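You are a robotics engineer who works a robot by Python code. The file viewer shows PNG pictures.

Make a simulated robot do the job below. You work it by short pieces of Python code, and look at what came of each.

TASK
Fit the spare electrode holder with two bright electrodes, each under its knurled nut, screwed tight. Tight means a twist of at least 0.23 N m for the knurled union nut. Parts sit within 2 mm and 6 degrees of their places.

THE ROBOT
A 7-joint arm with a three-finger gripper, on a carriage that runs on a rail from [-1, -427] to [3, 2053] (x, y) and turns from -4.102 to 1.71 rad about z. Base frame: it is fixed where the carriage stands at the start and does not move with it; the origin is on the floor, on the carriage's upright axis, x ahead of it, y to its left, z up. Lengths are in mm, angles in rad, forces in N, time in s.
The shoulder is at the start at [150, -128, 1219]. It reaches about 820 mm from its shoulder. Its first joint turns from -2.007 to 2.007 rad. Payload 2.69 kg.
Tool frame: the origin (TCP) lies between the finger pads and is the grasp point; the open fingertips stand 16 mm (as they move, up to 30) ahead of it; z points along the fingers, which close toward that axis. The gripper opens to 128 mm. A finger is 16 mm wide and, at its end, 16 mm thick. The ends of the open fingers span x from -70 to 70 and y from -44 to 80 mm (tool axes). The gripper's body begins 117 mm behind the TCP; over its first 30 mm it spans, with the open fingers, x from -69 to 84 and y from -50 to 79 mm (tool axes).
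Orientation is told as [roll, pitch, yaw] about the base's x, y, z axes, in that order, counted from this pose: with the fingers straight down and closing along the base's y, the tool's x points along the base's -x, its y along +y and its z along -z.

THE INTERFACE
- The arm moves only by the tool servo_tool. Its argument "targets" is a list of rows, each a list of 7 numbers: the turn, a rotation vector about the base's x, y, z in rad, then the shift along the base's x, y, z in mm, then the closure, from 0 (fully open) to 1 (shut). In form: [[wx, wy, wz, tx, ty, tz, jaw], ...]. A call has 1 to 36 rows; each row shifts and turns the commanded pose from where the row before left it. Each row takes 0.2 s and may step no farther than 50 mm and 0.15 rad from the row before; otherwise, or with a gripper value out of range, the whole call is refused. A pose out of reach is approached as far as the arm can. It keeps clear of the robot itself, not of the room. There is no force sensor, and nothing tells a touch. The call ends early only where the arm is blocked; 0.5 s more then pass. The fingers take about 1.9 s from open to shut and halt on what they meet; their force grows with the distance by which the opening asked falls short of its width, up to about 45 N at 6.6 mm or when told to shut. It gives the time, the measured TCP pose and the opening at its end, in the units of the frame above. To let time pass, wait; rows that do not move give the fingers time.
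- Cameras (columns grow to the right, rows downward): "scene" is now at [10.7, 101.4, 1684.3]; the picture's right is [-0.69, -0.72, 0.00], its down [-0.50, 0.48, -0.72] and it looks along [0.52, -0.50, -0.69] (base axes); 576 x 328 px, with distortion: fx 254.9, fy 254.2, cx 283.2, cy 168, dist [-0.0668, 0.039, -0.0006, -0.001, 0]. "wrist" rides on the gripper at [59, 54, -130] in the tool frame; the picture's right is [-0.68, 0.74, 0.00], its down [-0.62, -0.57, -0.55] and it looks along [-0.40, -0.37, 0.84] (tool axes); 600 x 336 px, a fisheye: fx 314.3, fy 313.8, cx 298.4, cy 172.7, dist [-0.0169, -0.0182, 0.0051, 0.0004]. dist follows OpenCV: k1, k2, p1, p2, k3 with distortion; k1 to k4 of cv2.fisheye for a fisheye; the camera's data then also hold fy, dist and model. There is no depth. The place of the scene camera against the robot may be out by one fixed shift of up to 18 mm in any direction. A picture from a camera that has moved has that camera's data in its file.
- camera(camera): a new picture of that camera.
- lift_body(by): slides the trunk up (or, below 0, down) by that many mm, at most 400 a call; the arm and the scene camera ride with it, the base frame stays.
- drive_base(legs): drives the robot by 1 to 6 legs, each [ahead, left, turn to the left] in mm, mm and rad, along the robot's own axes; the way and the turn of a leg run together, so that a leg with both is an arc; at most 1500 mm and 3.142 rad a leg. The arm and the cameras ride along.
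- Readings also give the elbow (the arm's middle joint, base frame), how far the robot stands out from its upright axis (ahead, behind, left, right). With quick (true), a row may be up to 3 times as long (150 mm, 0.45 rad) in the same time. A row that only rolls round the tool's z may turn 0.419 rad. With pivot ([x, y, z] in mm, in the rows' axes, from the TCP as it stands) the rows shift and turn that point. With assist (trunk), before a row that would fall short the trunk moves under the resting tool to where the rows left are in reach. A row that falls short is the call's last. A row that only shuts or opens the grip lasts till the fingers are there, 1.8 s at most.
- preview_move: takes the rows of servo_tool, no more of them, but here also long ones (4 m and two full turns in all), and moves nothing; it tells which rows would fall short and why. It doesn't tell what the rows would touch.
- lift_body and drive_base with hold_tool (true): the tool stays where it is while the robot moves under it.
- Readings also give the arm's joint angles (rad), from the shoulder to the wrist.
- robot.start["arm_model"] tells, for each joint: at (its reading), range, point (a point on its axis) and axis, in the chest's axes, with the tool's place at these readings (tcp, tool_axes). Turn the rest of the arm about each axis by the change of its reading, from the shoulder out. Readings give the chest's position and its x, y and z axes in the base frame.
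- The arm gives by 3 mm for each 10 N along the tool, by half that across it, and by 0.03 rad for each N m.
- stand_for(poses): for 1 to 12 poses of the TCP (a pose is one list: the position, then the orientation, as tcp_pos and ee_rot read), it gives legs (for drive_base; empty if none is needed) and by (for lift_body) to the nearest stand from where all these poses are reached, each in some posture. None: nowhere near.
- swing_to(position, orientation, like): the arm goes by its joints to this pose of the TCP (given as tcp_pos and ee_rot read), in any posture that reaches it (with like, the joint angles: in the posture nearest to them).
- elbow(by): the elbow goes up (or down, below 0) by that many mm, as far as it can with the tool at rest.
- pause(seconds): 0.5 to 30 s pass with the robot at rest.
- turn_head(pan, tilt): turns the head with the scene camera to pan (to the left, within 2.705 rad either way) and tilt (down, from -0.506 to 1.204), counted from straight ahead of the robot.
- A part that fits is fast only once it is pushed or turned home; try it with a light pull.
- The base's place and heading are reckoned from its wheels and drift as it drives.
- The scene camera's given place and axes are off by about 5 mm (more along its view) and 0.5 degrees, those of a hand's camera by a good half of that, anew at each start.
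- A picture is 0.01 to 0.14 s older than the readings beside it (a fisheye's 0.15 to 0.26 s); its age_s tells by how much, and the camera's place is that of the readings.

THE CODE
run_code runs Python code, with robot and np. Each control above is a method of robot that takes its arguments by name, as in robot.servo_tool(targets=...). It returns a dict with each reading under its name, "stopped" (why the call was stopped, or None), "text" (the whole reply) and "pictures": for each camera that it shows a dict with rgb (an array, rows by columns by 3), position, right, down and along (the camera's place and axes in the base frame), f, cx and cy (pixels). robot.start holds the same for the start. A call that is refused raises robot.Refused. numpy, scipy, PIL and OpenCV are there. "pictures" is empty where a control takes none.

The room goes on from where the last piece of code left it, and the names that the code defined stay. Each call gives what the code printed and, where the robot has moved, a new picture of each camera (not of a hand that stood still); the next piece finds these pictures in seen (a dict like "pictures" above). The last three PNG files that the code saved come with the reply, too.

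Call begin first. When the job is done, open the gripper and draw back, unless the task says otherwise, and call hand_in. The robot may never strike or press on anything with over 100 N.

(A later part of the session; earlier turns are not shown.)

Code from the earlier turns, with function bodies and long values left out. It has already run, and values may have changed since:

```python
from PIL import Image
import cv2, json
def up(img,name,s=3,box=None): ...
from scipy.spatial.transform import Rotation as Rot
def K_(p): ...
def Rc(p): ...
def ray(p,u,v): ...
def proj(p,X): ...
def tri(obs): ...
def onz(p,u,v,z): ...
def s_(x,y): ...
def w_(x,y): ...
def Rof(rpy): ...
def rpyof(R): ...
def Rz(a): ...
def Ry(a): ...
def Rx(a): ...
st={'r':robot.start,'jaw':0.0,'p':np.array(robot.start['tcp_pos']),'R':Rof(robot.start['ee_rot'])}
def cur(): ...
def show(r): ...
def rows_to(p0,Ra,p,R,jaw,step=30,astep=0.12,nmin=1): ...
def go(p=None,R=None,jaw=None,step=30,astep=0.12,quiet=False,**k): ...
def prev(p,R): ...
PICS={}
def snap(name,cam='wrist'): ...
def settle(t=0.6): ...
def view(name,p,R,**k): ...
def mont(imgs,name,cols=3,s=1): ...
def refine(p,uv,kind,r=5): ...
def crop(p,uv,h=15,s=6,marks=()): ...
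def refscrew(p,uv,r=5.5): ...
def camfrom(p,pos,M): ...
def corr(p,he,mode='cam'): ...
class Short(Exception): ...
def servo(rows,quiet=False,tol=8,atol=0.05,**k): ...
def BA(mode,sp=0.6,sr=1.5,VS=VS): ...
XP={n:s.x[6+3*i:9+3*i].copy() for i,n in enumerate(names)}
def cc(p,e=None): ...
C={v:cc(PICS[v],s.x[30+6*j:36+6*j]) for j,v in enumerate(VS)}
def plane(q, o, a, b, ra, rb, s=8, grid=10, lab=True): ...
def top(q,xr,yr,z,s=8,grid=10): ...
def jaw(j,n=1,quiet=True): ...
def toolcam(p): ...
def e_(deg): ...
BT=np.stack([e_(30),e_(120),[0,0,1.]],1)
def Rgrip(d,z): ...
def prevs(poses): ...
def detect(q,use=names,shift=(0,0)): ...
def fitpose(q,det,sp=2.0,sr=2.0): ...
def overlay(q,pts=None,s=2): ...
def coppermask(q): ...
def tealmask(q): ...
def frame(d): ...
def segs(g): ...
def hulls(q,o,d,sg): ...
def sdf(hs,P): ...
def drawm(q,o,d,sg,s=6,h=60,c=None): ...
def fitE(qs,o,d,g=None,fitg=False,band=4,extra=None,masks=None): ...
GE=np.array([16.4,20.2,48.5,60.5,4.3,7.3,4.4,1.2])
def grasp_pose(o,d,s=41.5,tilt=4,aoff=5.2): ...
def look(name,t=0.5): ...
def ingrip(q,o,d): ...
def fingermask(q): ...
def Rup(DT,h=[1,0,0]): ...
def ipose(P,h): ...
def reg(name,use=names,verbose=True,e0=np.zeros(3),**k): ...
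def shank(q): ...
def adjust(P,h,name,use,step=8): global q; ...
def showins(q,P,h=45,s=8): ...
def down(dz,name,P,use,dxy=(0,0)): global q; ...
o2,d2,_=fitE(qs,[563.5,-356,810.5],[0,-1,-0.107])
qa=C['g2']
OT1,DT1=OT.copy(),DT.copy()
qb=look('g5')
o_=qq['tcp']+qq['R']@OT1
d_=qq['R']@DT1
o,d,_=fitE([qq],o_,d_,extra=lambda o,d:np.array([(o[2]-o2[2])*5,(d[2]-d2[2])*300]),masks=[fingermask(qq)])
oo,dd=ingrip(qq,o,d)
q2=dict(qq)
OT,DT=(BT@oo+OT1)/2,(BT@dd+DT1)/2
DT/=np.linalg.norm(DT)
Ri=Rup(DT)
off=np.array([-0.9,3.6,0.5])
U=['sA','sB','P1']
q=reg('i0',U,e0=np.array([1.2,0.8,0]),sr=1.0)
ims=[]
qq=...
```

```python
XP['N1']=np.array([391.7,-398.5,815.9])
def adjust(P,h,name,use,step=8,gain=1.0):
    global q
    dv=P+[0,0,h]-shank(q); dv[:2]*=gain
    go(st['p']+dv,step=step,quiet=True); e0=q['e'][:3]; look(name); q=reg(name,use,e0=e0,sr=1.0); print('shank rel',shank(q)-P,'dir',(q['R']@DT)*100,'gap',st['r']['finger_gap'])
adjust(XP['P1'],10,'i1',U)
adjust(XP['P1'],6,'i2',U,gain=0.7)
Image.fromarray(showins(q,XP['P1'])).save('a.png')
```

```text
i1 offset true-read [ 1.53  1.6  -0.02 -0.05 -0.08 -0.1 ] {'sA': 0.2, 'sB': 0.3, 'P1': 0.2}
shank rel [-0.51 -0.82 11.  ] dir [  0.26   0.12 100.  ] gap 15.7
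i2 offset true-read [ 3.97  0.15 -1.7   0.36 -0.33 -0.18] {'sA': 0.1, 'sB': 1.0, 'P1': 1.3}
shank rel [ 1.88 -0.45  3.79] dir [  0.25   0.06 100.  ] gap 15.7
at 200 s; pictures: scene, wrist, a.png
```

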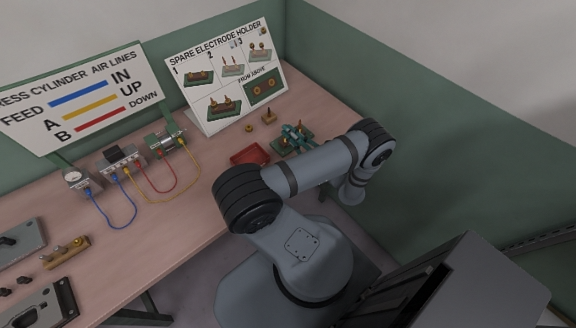

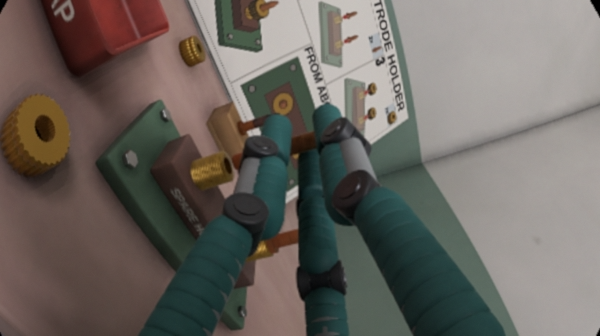

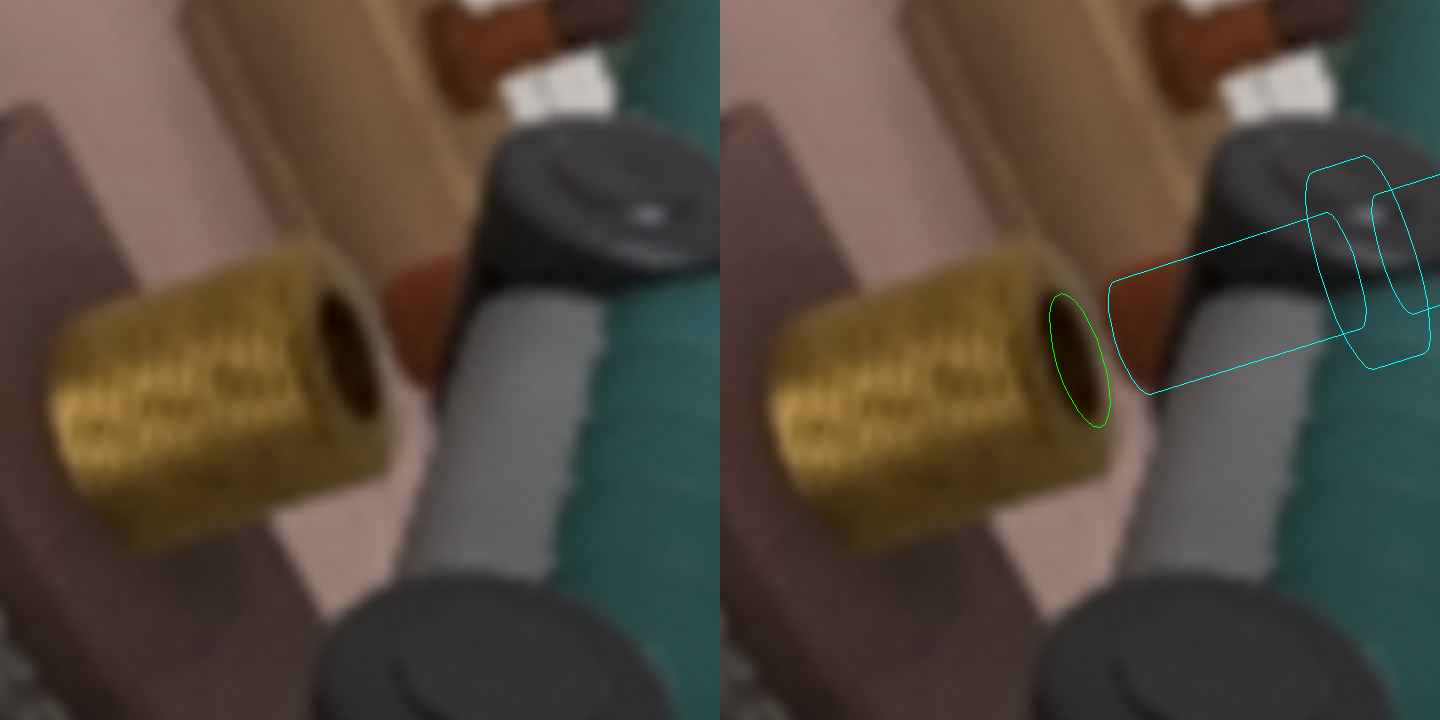

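```python
def refhole(q,uv,r):
    img=q['rgb'].astype(float); g=img[...,0]; uv=np.array(uv,float); yy,xx=np.mgrid[:336,:600]
    for it in range(3):
        m=np.hypot(xx-uv[0],yy-uv[1])<=r; w=np.clip((72-g)/25,0,1)*m*(img[...,2]<30)
        uv=np.array([(w*xx).sum(),(w*yy).sum()])/w.sum()
    return uv
EH=np.array([1.2,0.9,0.1])
def reg2(name,use,P=None,sp=0.8):
    q=cc(PICS[name]); q['position']=q['position']+EH; q['tcp']=q['tcp']+EH; q2=q
    for it in range(3):
        det=detect(q2,use)
        if P: det[P]=refhole(q2,proj(q2,XP[P])[0],10)
        q2,e,rs=fitpose(q,det,sp=sp,sr=1.0)
    q2['det']=det;q2['e']=e+np.r_[EH,0,0,0]; C[name]=q2; print(name,q2['e'],{k:float(v) for k,v in rs.items()}); return q2
for v in ['i0','i1','i2']:
    q=reg2(v,['sA','sB'],'P1'); print(shank(q)-XP['P1'])
Image.fromarray(showins(q,XP['P1'])).save('a.png')
```

```text
i0 [ 1.05  0.69  0.11  0.11 -0.03 -0.02] {'sA': 0.1, 'sB': 0.2, 'P1': 0.3}
[ 1.85  2.16 22.32]
i1 [ 1.42  1.53 -0.03  0.16 -0.14 -0.19] {'sA': 0.2, 'sB': 0.3, 'P1': 0.2}
[-0.62 -0.88 10.98]
i2 [ 1.86  0.81 -0.08  0.14 -0.19 -0.27] {'sA': 0.2, 'sB': 0.5, 'P1': 0.4}
[-0.24  0.2   5.41]
at 200 s; pictures: a.png
```

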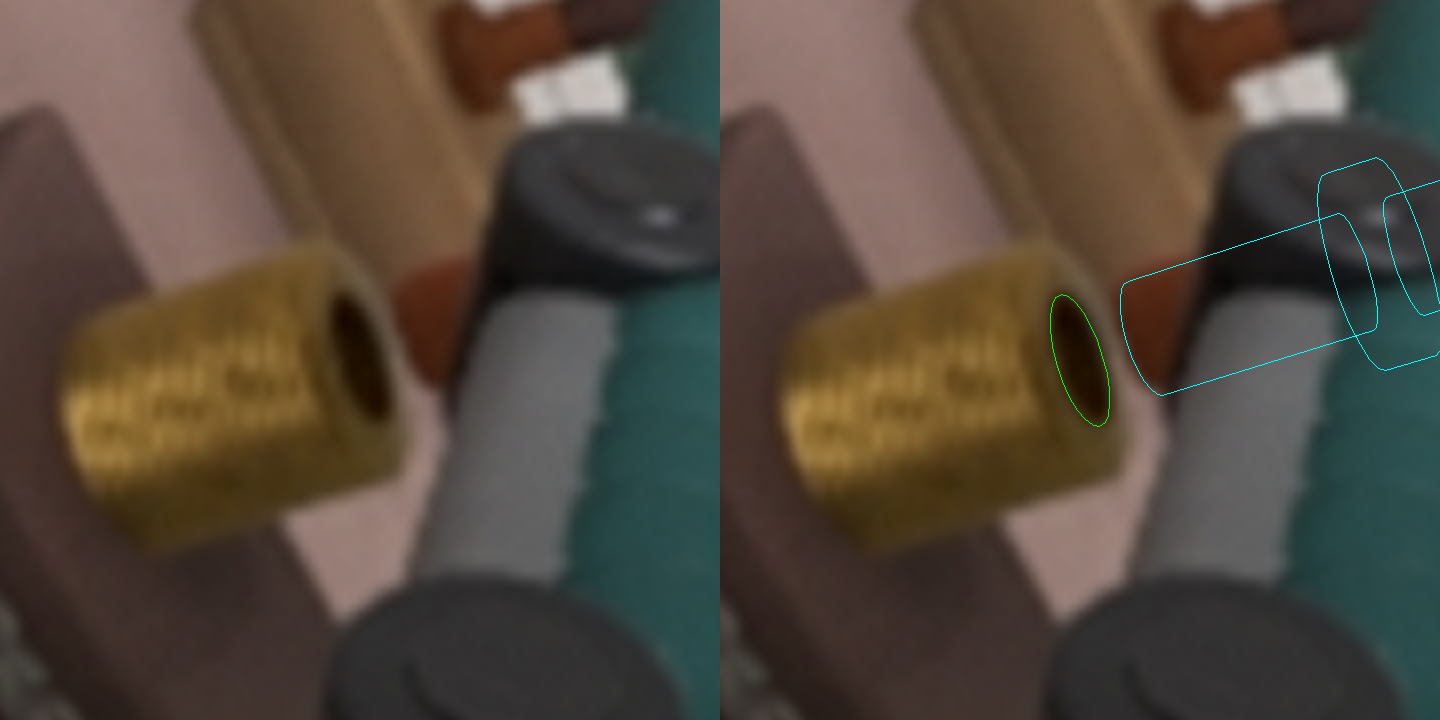

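```python
ims=[]
def down(dz,name,P,use,dxy=(0,0)):
    global q
    go(st['p']+[dxy[0],dxy[1],-dz],step=2,quiet=True); look(name); q=reg2(name,use); print('  shank rel',shank(q)-P,'read-cmd',cc(PICS[name])['tcp']-st['p'],'gap',st['r']['finger_gap'],Rot.from_matrix(q['R']@st['R'].T).as_rotvec()*1000)
    ims.append(crop(q,(265,155),60,5))
down(4,'i3',XP['P1'],['sA','sB'],(0,-0.3))
down(2.5,'i4',XP['P1'],['sA','sB'])
down(2.5,'i5',XP['P1'],['sA','sB'])
mont(ims,'a.png',3)
```

```text
i3 [ 1.2   0.18  0.29 -0.07 -0.02 -0.1 ] {'sA': 0.1, 'sB': 0.2}
  shank rel [-0.06  0.06  2.27] read-cmd [-0.52  5.4   1.84] gap 15.7 [-0.91  2.74  0.92]
i4 [ 1.56  0.78  0.85  0.02 -0.03  0.06] {'sA': 0.1, 'sB': 0.1}
  shank rel [ 0.9  -0.4  -0.26] read-cmd [0.03 4.34 1.22] gap 15.7 [-0.58  1.59  0.21]
i5 [ 0.86  0.71  0.23 -0.01 -0.03  0.18] {'sA': 0.2, 'sB': 0.3}
  shank rel [ 0.48 -0.32 -3.1 ] read-cmd [0.3  4.67 1.48] gap 15.7 [-3.23  1.39 -2.43]
at 203 s; pictures: scene, wrist, a.png
```

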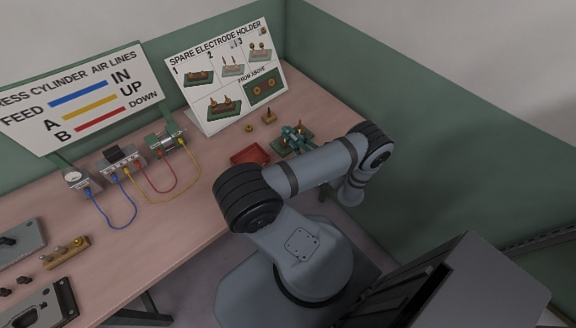

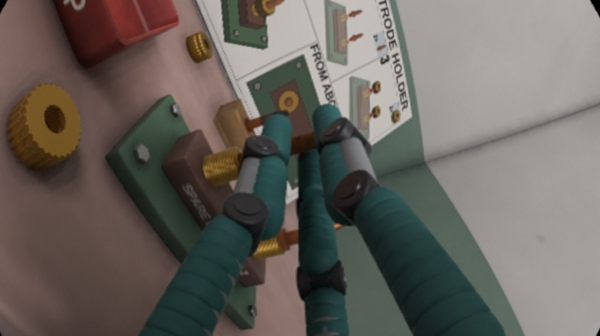

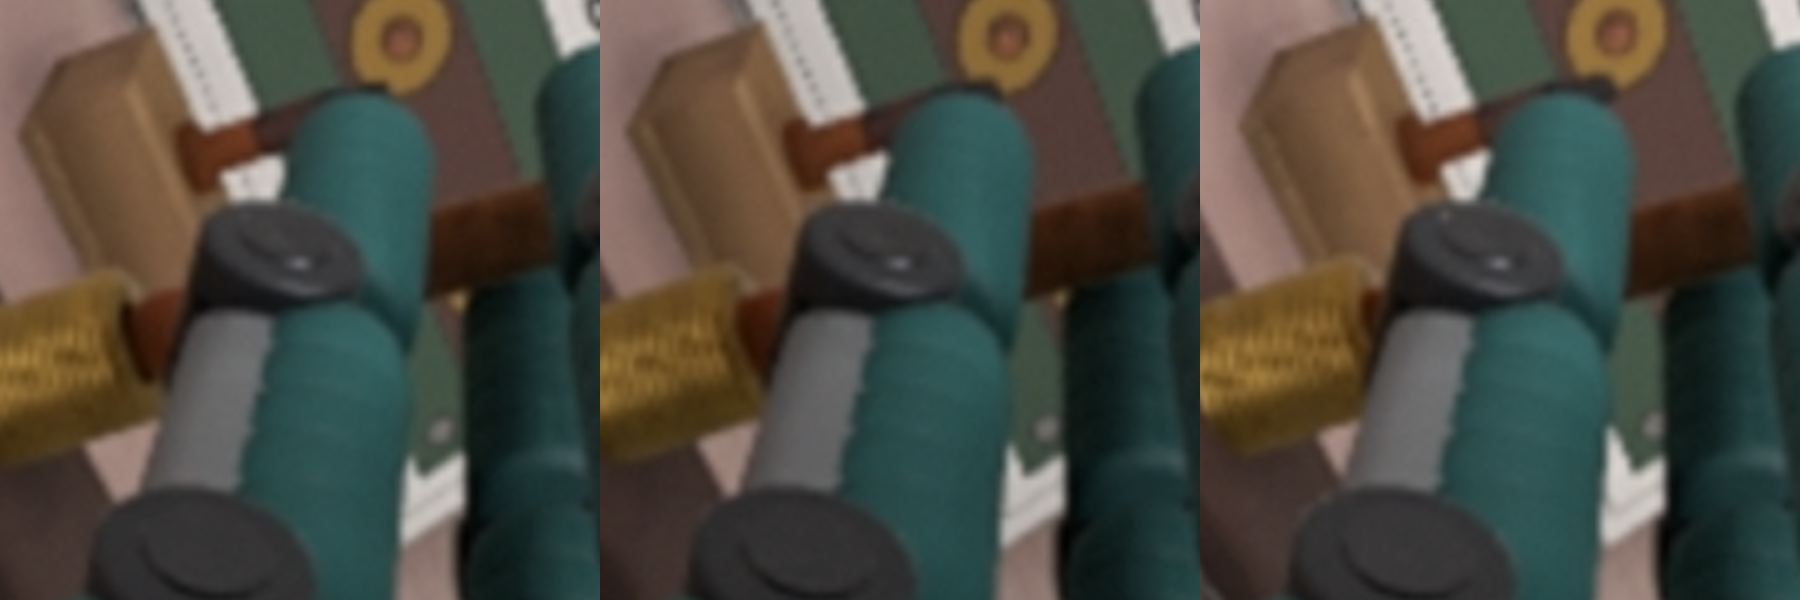

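```python
ims=[]
down(3,'i6',XP['P1'],['sA','sB'])
down(4,'i7',XP['P1'],['sA','sB'])
down(3.5,'i8',XP['P1'],['sA','sB'])
mont(ims,'a.png',3)
```

```text
i6 [ 1.4   1.14  0.14  0.03  0.02 -0.01] {'sA': 0.1, 'sB': 0.1}
  shank rel [ 0.54 -0.56 -6.09] read-cmd [-0.13  3.85  1.63] gap 15.7 [-0.66  2.59 -0.42]
i7 [ 1.54  0.74  0.97  0.02 -0.11 -0.1 ] {'sA': 0.1, 'sB': 0.2}
  shank rel [ 0.57 -0.78 -9.88] read-cmd [-0.33  4.    0.95] gap 15.7 [-0.23  0.46 -0.1 ]
i8 [ 0.8  -0.07 -0.34 -0.1  -0.05 -0.23] {'sA': 0.2, 'sB': 0.4}
  shank rel [  0.76  -0.91 -13.81] read-cmd [0.66 4.65 1.87] gap 15.7 [-0.    2.02  0.24]
at 207 s; pictures: scene, wrist, a.png
```

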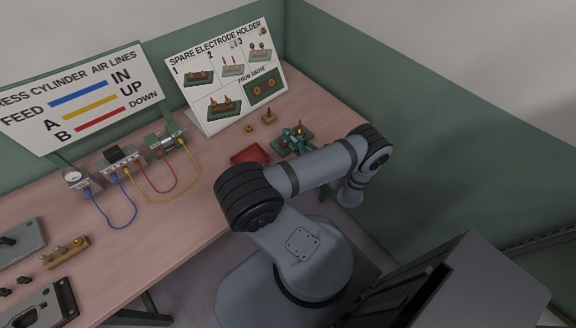

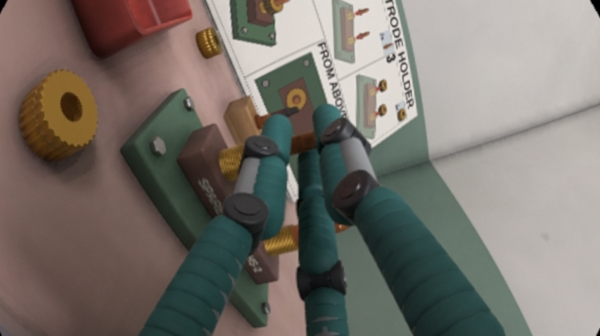

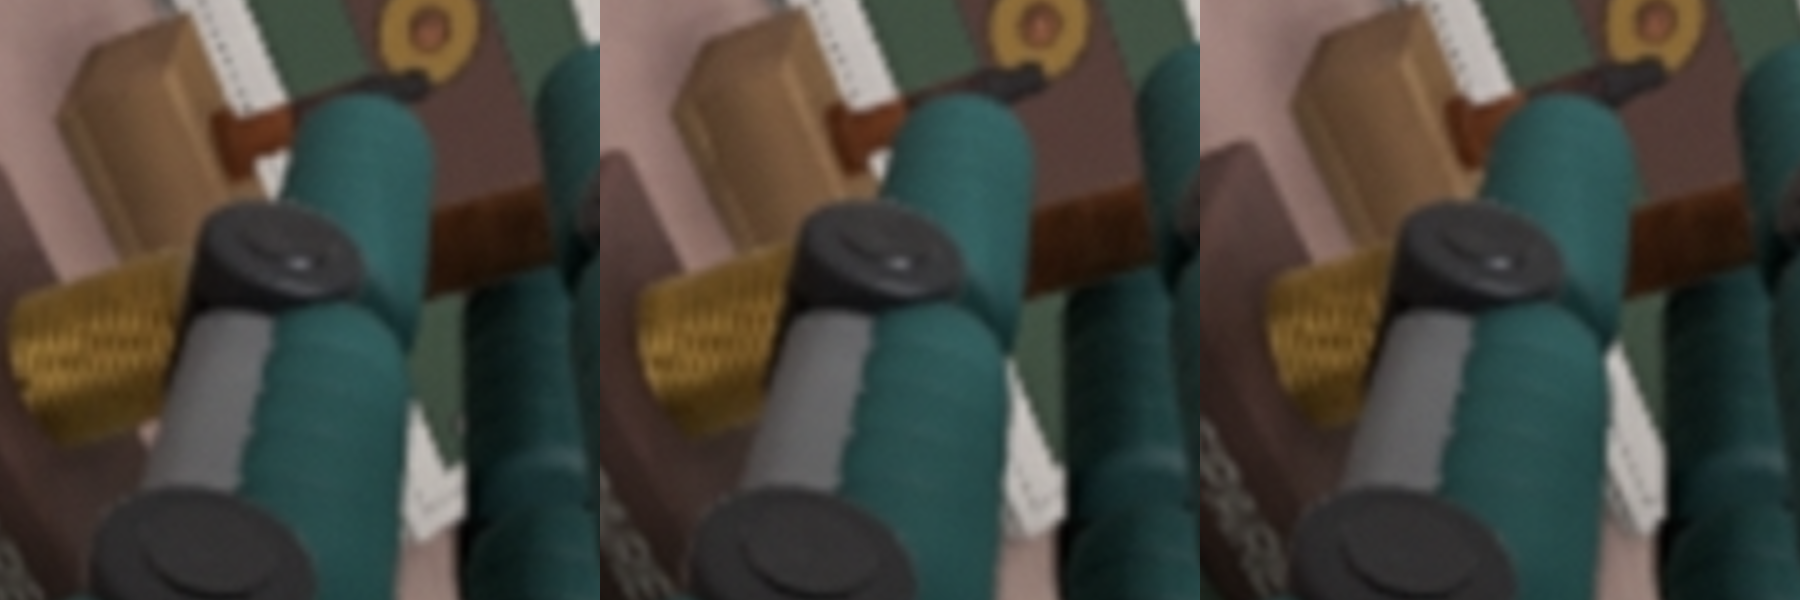

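```python
jaw(0.77); q=look('i9'); print(st['r']['finger_gap'])
go(st['p']-st['R'][:,2]*25,step=8)
go(st['p']+[-8,0,45],step=15)
go([400,-530,935],jaw=0.3,step=20); jaw(0.3)
look('i12'); q=reg2('i12',['sA','sB'])
up(q['rgb'],'a.png',3)
mont([drawm(q,XP[P]-[0,0,16.4],[0,0,1],segs(GE),6,70) for P in ['P1','P2']],'b.png',2)
```

```text
29.7
t 209.7 tcp [411.0, -470.1, 877.5] rot [1.613, -0.431, -1.587] gap 29.7 q [-0.145, 1.995, 1.56, 1.655, 0.66, 1.936, -2.7] stop None
t 211.0 tcp [402.5, -471.0, 921.2] rot [1.611, -0.432, -1.59] gap 29.7 q [-0.18, 2.046, 1.405, 1.785, 0.641, 1.944, -2.681] stop None
t 212.1 tcp [400.8, -527.2, 936.9] rot [1.613, -0.431, -1.589] gap 90.1 q [-0.08, 1.927, 1.381, 1.632, 0.632, 2.016, -2.546] stop None
i12 [ 0.94  0.83 -0.14 -0.05  0.04 -0.03] {'sA': 0.1, 'sB': 0.1}
at 213 s; pictures: scene, wrist, a.png, b.png
```

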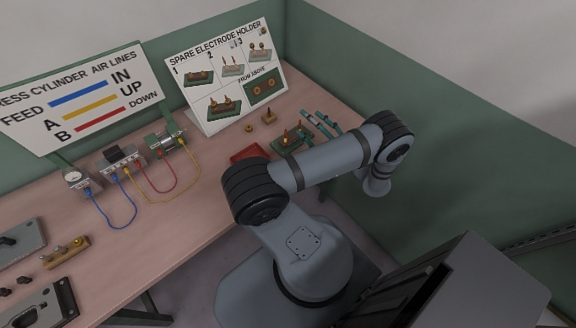

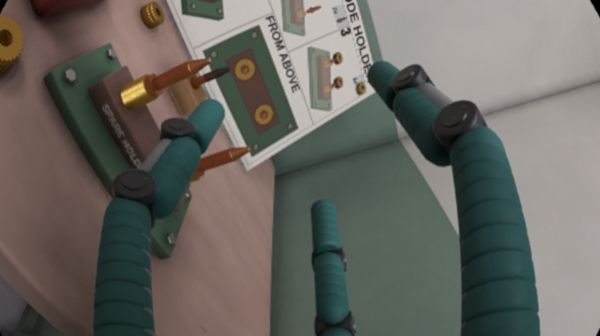

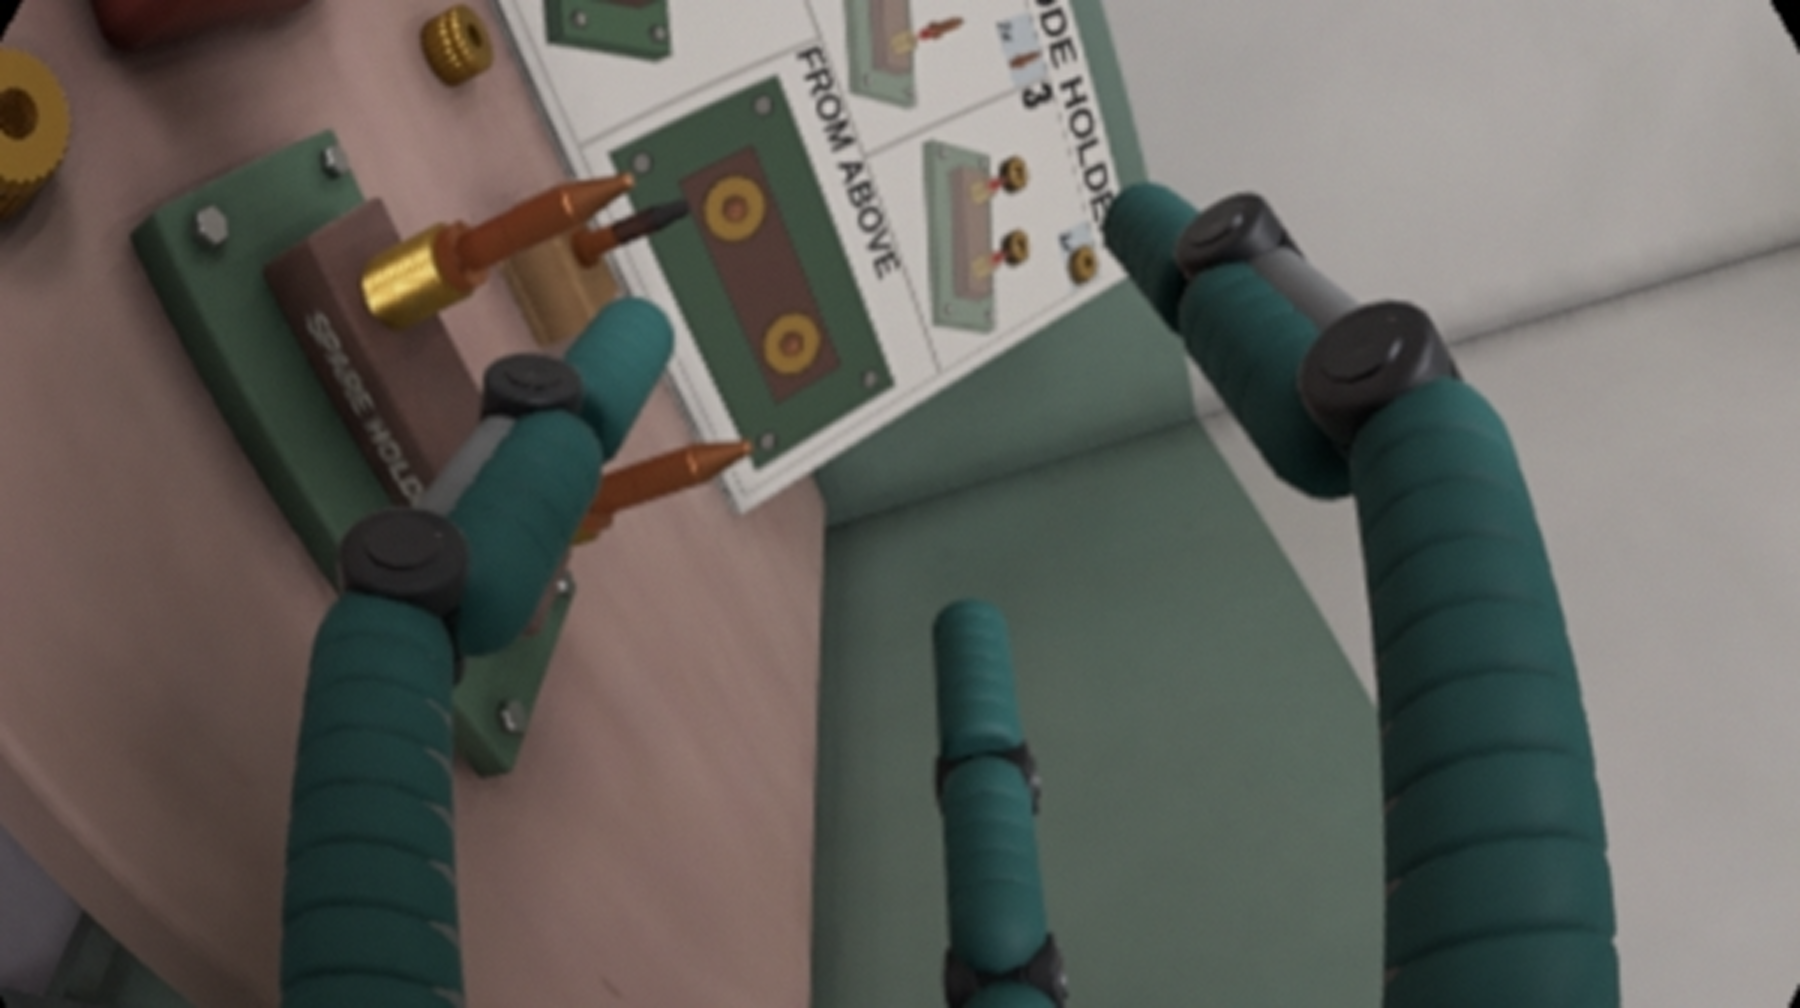

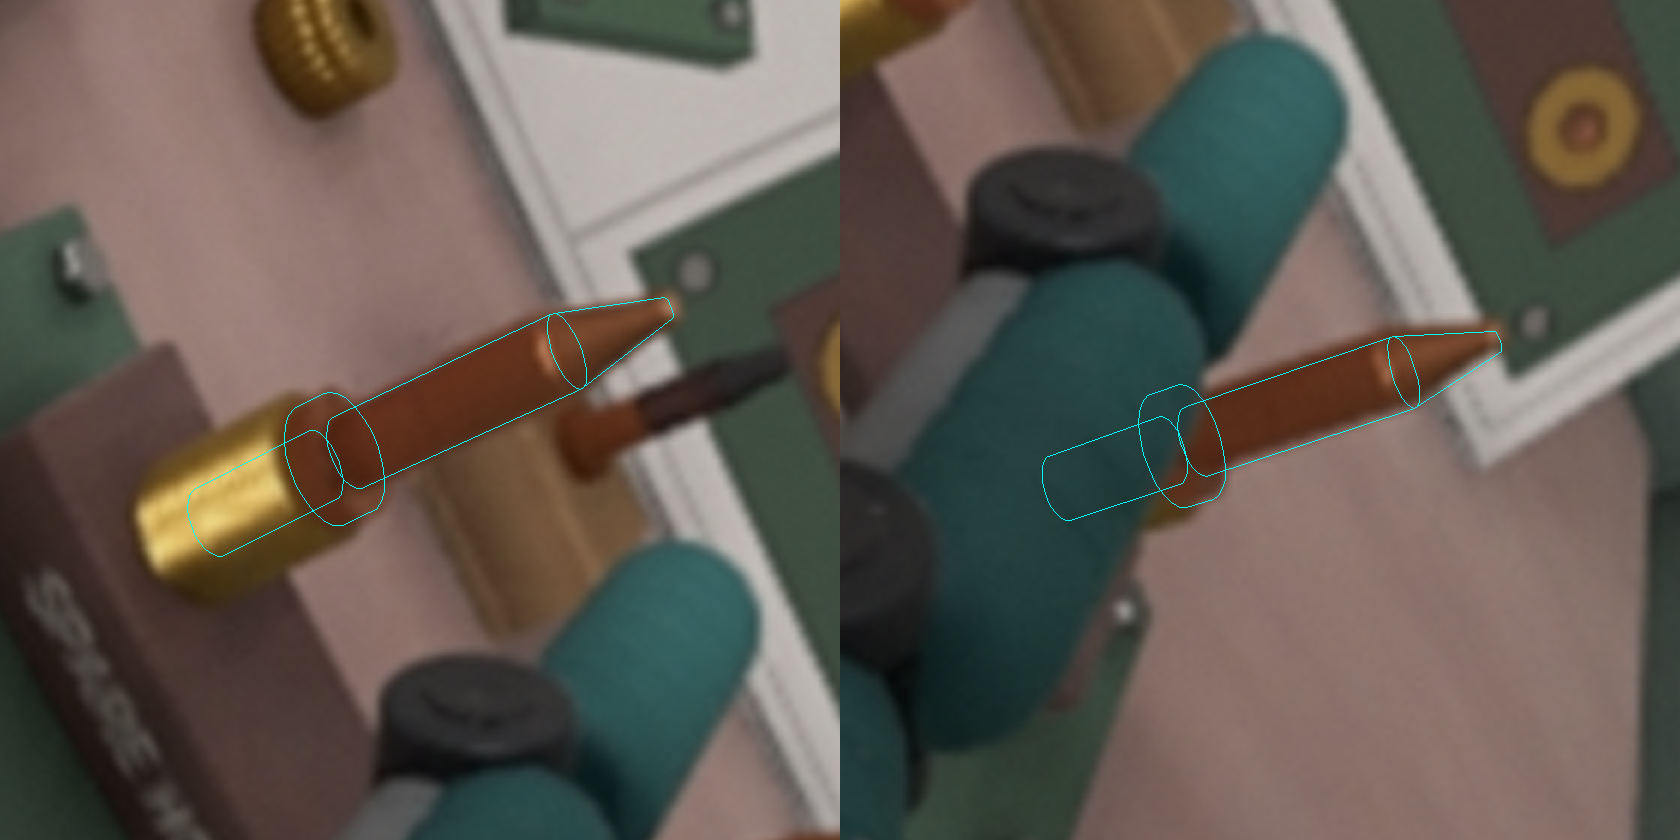

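```python
go([410,-490,1000],step=25,jaw=0.55)
go([410,-450,1000],Rof([0,0,-1.047]),astep=0.1)
off=np.array([-0.5,4.5,1.5])
go(XP['N1']-off+[0,0,110],Rof([0,0,-0.83]))
go(XP['N1']-off+[0,0,55],Rof([0,0,-0.83]),step=20)
q=look('n0'); print(st['r']['text']); print(q['tcp']-st['p'])
def nutpos(q,N,z=815.9):
    sc=314/np.linalg.norm(N-q['position']); uv=refine(q,proj(q,N)[0],'dark',sc*6.2); return onz(q,*uv,z)
print(nutpos(q,XP['N1']))
Image.fromarray(top(q,(365,420),(-425,-370),815.9,12,5)).save('a.png')
```

```text
t 214.2 tcp [409.7, -486.0, 1000.6] rot [1.611, -0.432, -1.594] gap 57.6 q [-0.225, 2.051, 1.14, 1.918, 0.667, 1.993, -2.58] stop None
t 218.0 tcp [408.5, -444.5, 1000.2] rot [0.0, -0.004, -1.042] gap 57.6 q [-0.265, 1.23, 0.372, 1.82, -0.304, 1.11, -0.222] stop None
t 219.3 tcp [391.2, -397.3, 926.1] rot [-0.005, 0.0, -0.826] gap 57.6 q [-0.408, 1.349, 0.452, 2.072, -0.194, 0.716, -0.293] stop None
t 220.4 tcp [391.6, -397.4, 870.5] rot [-0.007, 0.003, -0.829] gap 57.6 q [-0.454, 1.401, 0.613, 2.073, -0.145, 0.529, -0.246] stop None
clock: 220.9
tcp_pos: [391.2, -397.2, 871.0]
ee_rot: [-0.004, -0.002, -0.828]
finger_gap: 57.6
joint angles: [-0.456, 1.403, 0.611, 2.075, -0.145, 0.527, -0.246]
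elbow: [312.9, -287.1, 1345.5]
trunk travel left (down, up): [-749.0, 241.0]
robot x, y, heading: [-2.1, -201.4, -0.0]
stands out: [464.0, 218.0, 2462.0, 438.0]
chest position: [0.2, -199.0, 1130.8]
chest axes: [[1.0, -0.0011, 0.0], [0.0011, 1.0, 0.0], [0.0, 0.0, 1.0]]
head pan, tilt: [-0.7, 0.998]
[-1.07  5.75  1.92]
[ 391.55 -397.62  815.9 ]
at 221 s; pictures: scene, wrist, a.png
```

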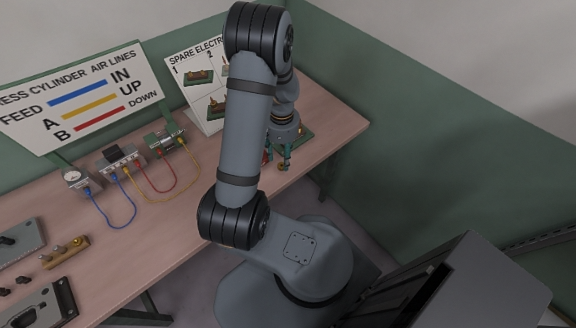

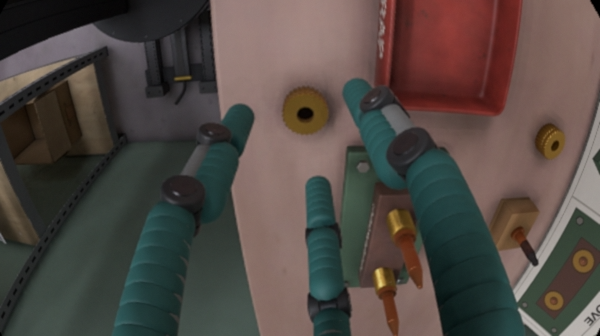

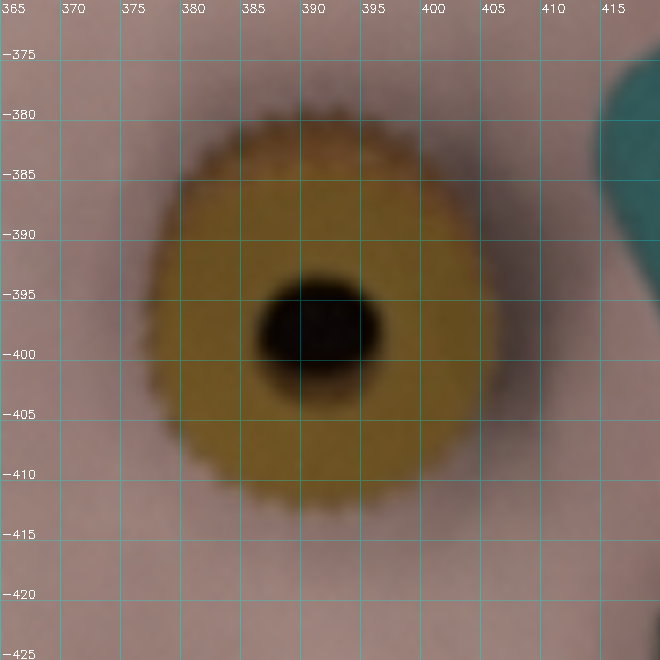

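```python
off=np.array([-1.0,5.7,1.8]); N=np.array([391.5,-398.3,815.9])
go(N-off+[0,0,45],jaw=0.65,step=10,quiet=True); jaw(0.65)
go(np.r_[N[:2],832.0]-off,step=8)
q=look('n1'); print(q['tcp']-N)
jaw(0.81); qa=look('n2'); print(st['r']['finger_gap'],qa['tcp']-N)
go(st['p']+[0,0,15],step=5)
qb=look('n3'); print(st['r']['finger_gap'])
mont([crop(x,(305,150),75,4) for x in (q,qa,qb)],'a.png',3)
```

```text
t 223.2 tcp [392.4, -398.5, 830.8] rot [-0.004, -0.002, -0.828] gap 44.9 q [-0.466, 1.412, 0.737, 2.058, -0.115, 0.401, -0.208] stop None
[ 0.77  0.5  15.21]
27.5 [ 0.4   0.45 16.21]
t 226.3 tcp [392.0, -398.3, 846.5] rot [-0.004, 0.0, -0.828] gap 27.5 q [-0.457, 1.405, 0.689, 2.066, -0.126, 0.447, -0.222] stop None
27.5
at 227 s; pictures: scene, wrist, a.png
```

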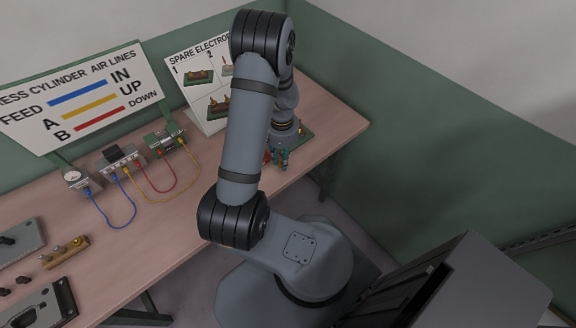

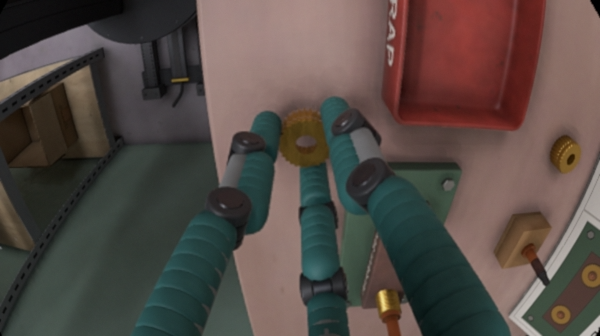

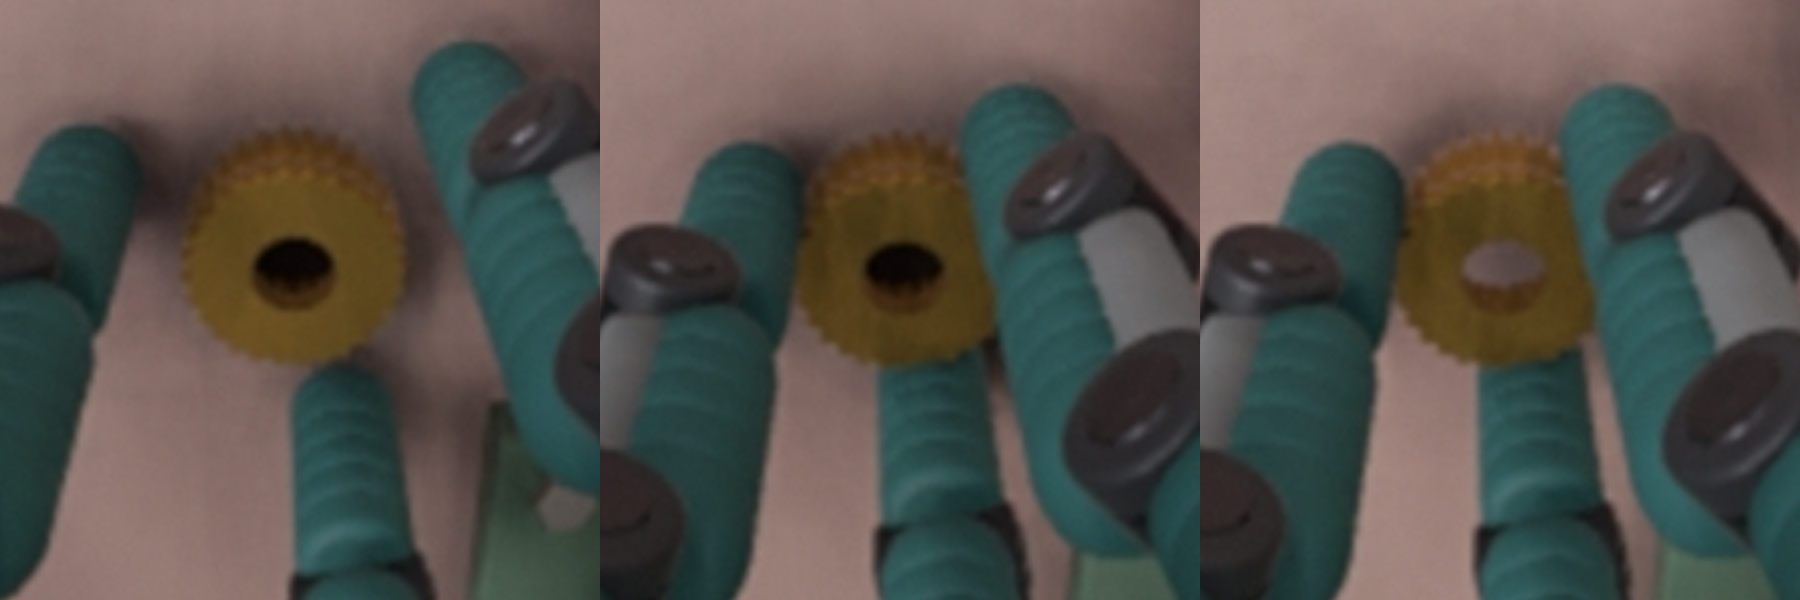

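```python
NT=15.7
go(st['p']+[0,0,110],step=25)
Rn=Rof([0,0,1.55])
P=XP['P2']
go(np.r_[P[:2],960]-off,Rof([0,0,0.3]),step=25)
go(np.r_[P[:2],935]-off,Rn,step=15)
look('m0'); print(st['r']['text'])
S4=['sA','sB','sC','sD']
q=reg('m0',S4,e0=np.array([0.4,0.3,0]),sr=1.0,sp=1.0); print(q['tcp']-P, rpyof(q['R']))
Image.fromarray(overlay(q,[XP[n] for n in S4]+[P+[0,0,44.3],XP['P1']+[0,0,44.3],q['tcp']+q['R']@[0,0,NT]],s=3)).save('a.png')
```

```text
t 228.4 tcp [392.5, -399.7, 956.0] rot [-0.005, 0.001, -0.828] gap 27.5 q [-0.377, 1.314, 0.368, 2.039, -0.232, 0.859, -0.33] stop None
t 231.2 tcp [460.6, -541.1, 958.8] rot [-0.006, -0.002, 0.298] gap 27.5 q [0.084, 0.845, 0.625, 1.548, -0.307, 1.129, -1.534] stop None
t 233.9 tcp [462.2, -539.8, 934.7] rot [-0.002, 0.0, 1.547] gap 27.5 q [0.176, 0.728, 0.644, 1.644, -0.264, 0.995, -2.719] stop None
clock: 234.4
tcp_pos: [462.6, -541.2, 933.3]
ee_rot: [-0.002, 0.0, 1.55]
finger_gap: 27.5
joint angles: [0.176, 0.728, 0.646, 1.644, -0.264, 0.995, -2.719]
elbow: [341.9, -385.3, 1341.4]
trunk travel left (down, up): [-749.0, 241.0]
robot x, y, heading: [-2.1, -201.4, -0.0]
stands out: [518.0, 219.0, 2462.0, 438.0]
chest position: [-0.5, -199.0, 1133.2]
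chest axes: [[1.0, -0.0011, 0.0], [0.0011, 1.0, 0.0], [0.0, 0.0, 1.0]]
head pan, tilt: [-0.7, 0.998]
m0 offset true-read [-0.16  0.5   0.41  0.11  0.02  0.1 ] {'sA': 0.1, 'sC': 0.3, 'sD': 0.3}
[ 0.49  1.03 83.93] [-0.   -0.    1.55]
at 234 s; pictures: scene, wrist, a.png
```

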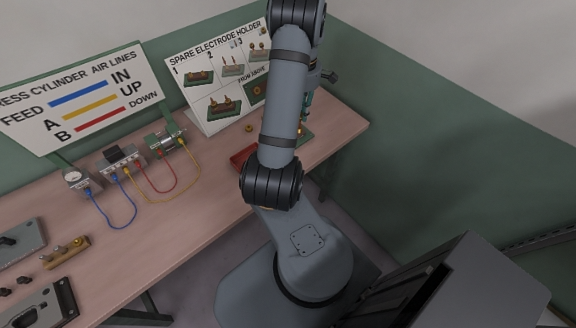

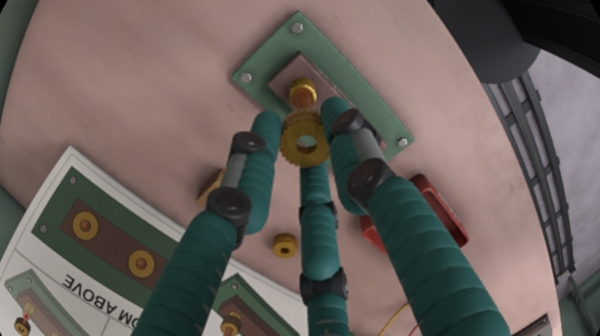

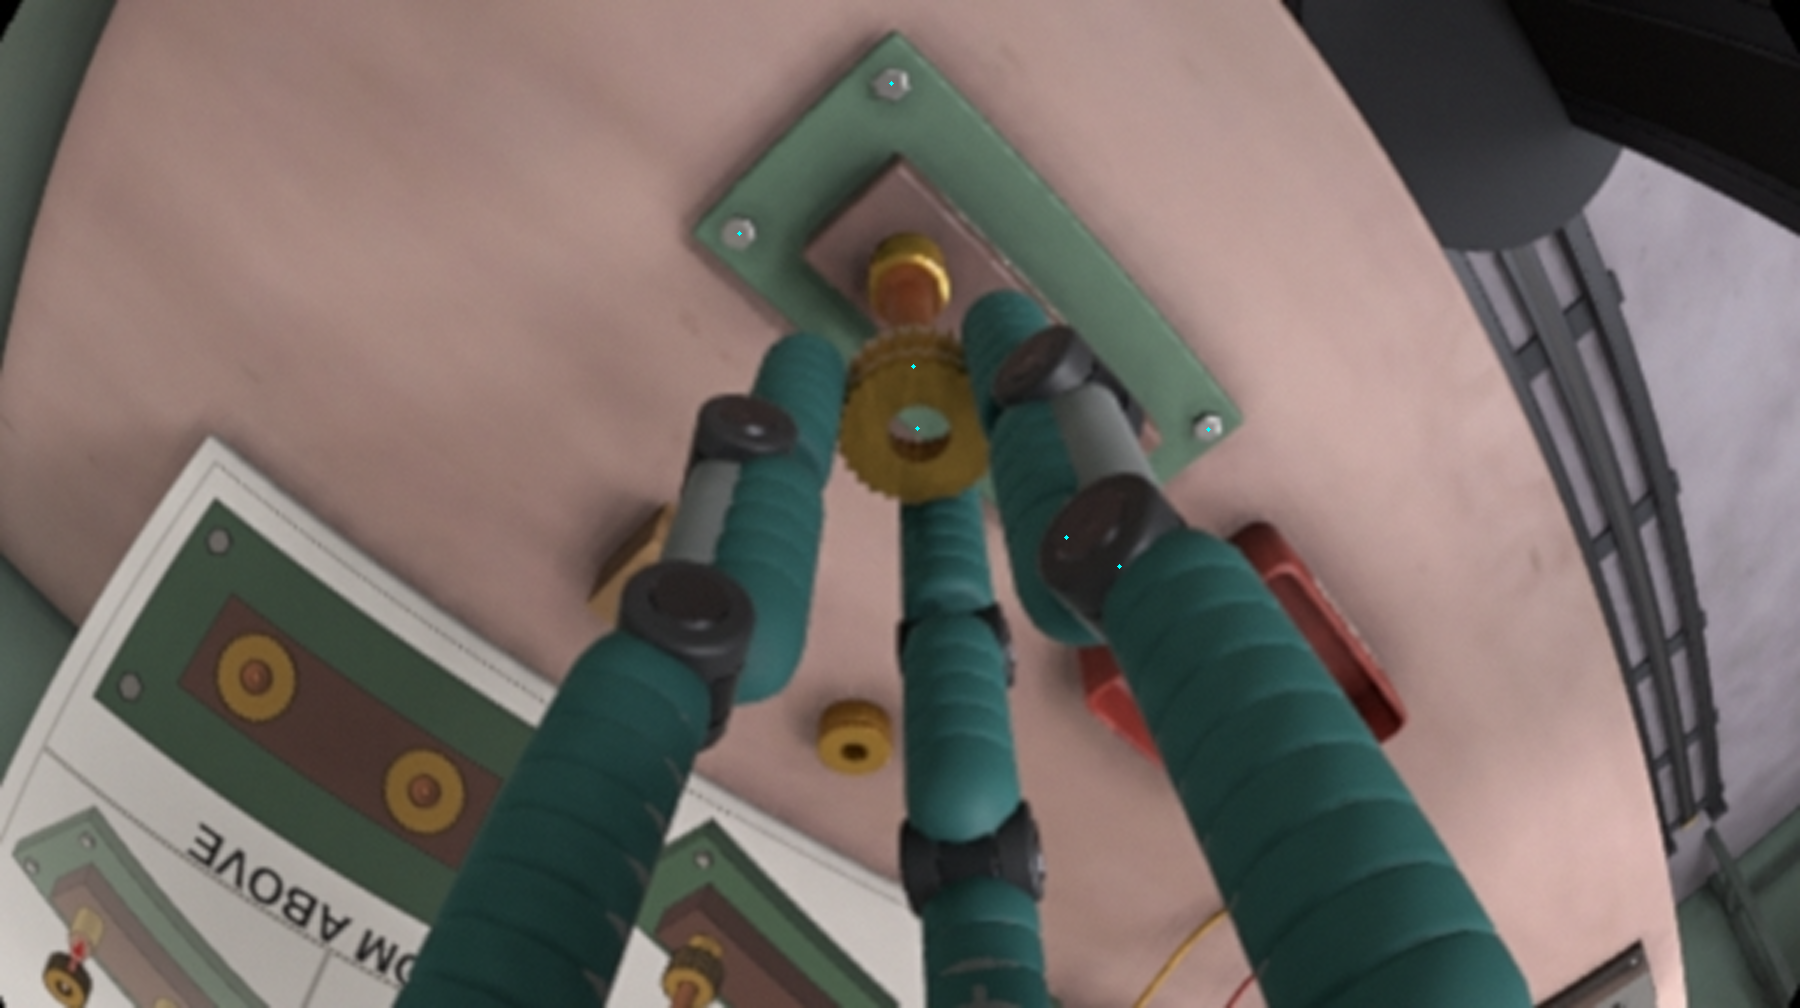

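```python
def reg3(name,use=S4,verbose=False):
    q=cc(PICS[name]); E=np.array([0.3,0.4,0.2]); q['position']=q['position']+E; q['tcp']=q['tcp']+E; q2=q; rs={}; e=np.zeros(6)
    for it in range(3):
        det=detect(q2,use)
        det={n:uv for n,uv in det.items() if np.linalg.norm(uv-proj(q2,XP[n])[0])<4 and isscrew(q2,uv)}
        if det: q2,e,rs=fitpose(q,det,sp=0.8,sr=1.0)
    q2['det']=det;q2['e']=e+np.r_[E,0,0,0]; C[name]=q2; q2['rs']={k:float(v) for k,v in rs.items()}
    if verbose: print(name,q2['e'],q2['rs'])
    return q2
def isscrew(q,uv):
    img=q['rgb'].astype(float); a=np.linspace(0,2*np.pi,16,endpoint=False)
    ring=np.array([img[int(np.clip(uv[1]+10*np.sin(t),0,335)),int(np.clip(uv[0]+10*np.cos(t),0,599))] for t in a])
    return ((ring[:,1]>ring[:,0]+8)&(ring[:,1]>ring[:,2]+4)).mean()>0.55
def nutc(q): return q['tcp']+q['R']@[0,0,NT]
def nstep(P,ztop,name,gain=0.7,step=5):
    global q
    dv=np.r_[P[:2],ztop]-nutc(q); dv[:2]*=gain
    go(st['p']+dv,step=step,quiet=True); look(name); q=reg3(name)
    print(name,'nut top rel',nutc(q)-P,'true-cmd',q['tcp']-st['p'],'gap',st['r']['finger_gap'],'tilt',q['R'][:2,2]*1000,q['rs']); ims.append(crop(q,(305,135),60,5))
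ims=[]
nstep(P,902,'m1',1.0)
nstep(P,891,'m2')
nstep(P,881,'m3')
nstep(P,872,'m4')
mont(ims,'a.png',2)
```

```text
m1 nut top rel [ 0.9  -0.44 51.56] true-cmd [0.38 6.29 0.42] gap 27.5 tilt [2.01 0.36] {'sA': 0.2, 'sC': 0.2, 'sD': 0.3}
m2 nut top rel [ 0.21  0.24 40.9 ] true-cmd [0.31 6.66 0.39] gap 27.5 tilt [ 2.95 -0.04] {'sA': 0.1, 'sC': 0.1, 'sD': 0.3}
m3 nut top rel [-0.45 -1.02 30.52] true-cmd [-0.21  5.56 -0.03] gap 27.5 tilt [3.24 0.23] {'sA': 0.2, 'sC': 0.3, 'sD': 0.3}
m4 nut top rel [-0.42  0.01 21.75] true-cmd [-0.47  5.88 -0.2 ] gap 27.5 tilt [1.76 0.22] {'sA': 0.1, 'sC': 0.3, 'sD': 0.3}
at 240 s; pictures: scene, wrist, a.png
```

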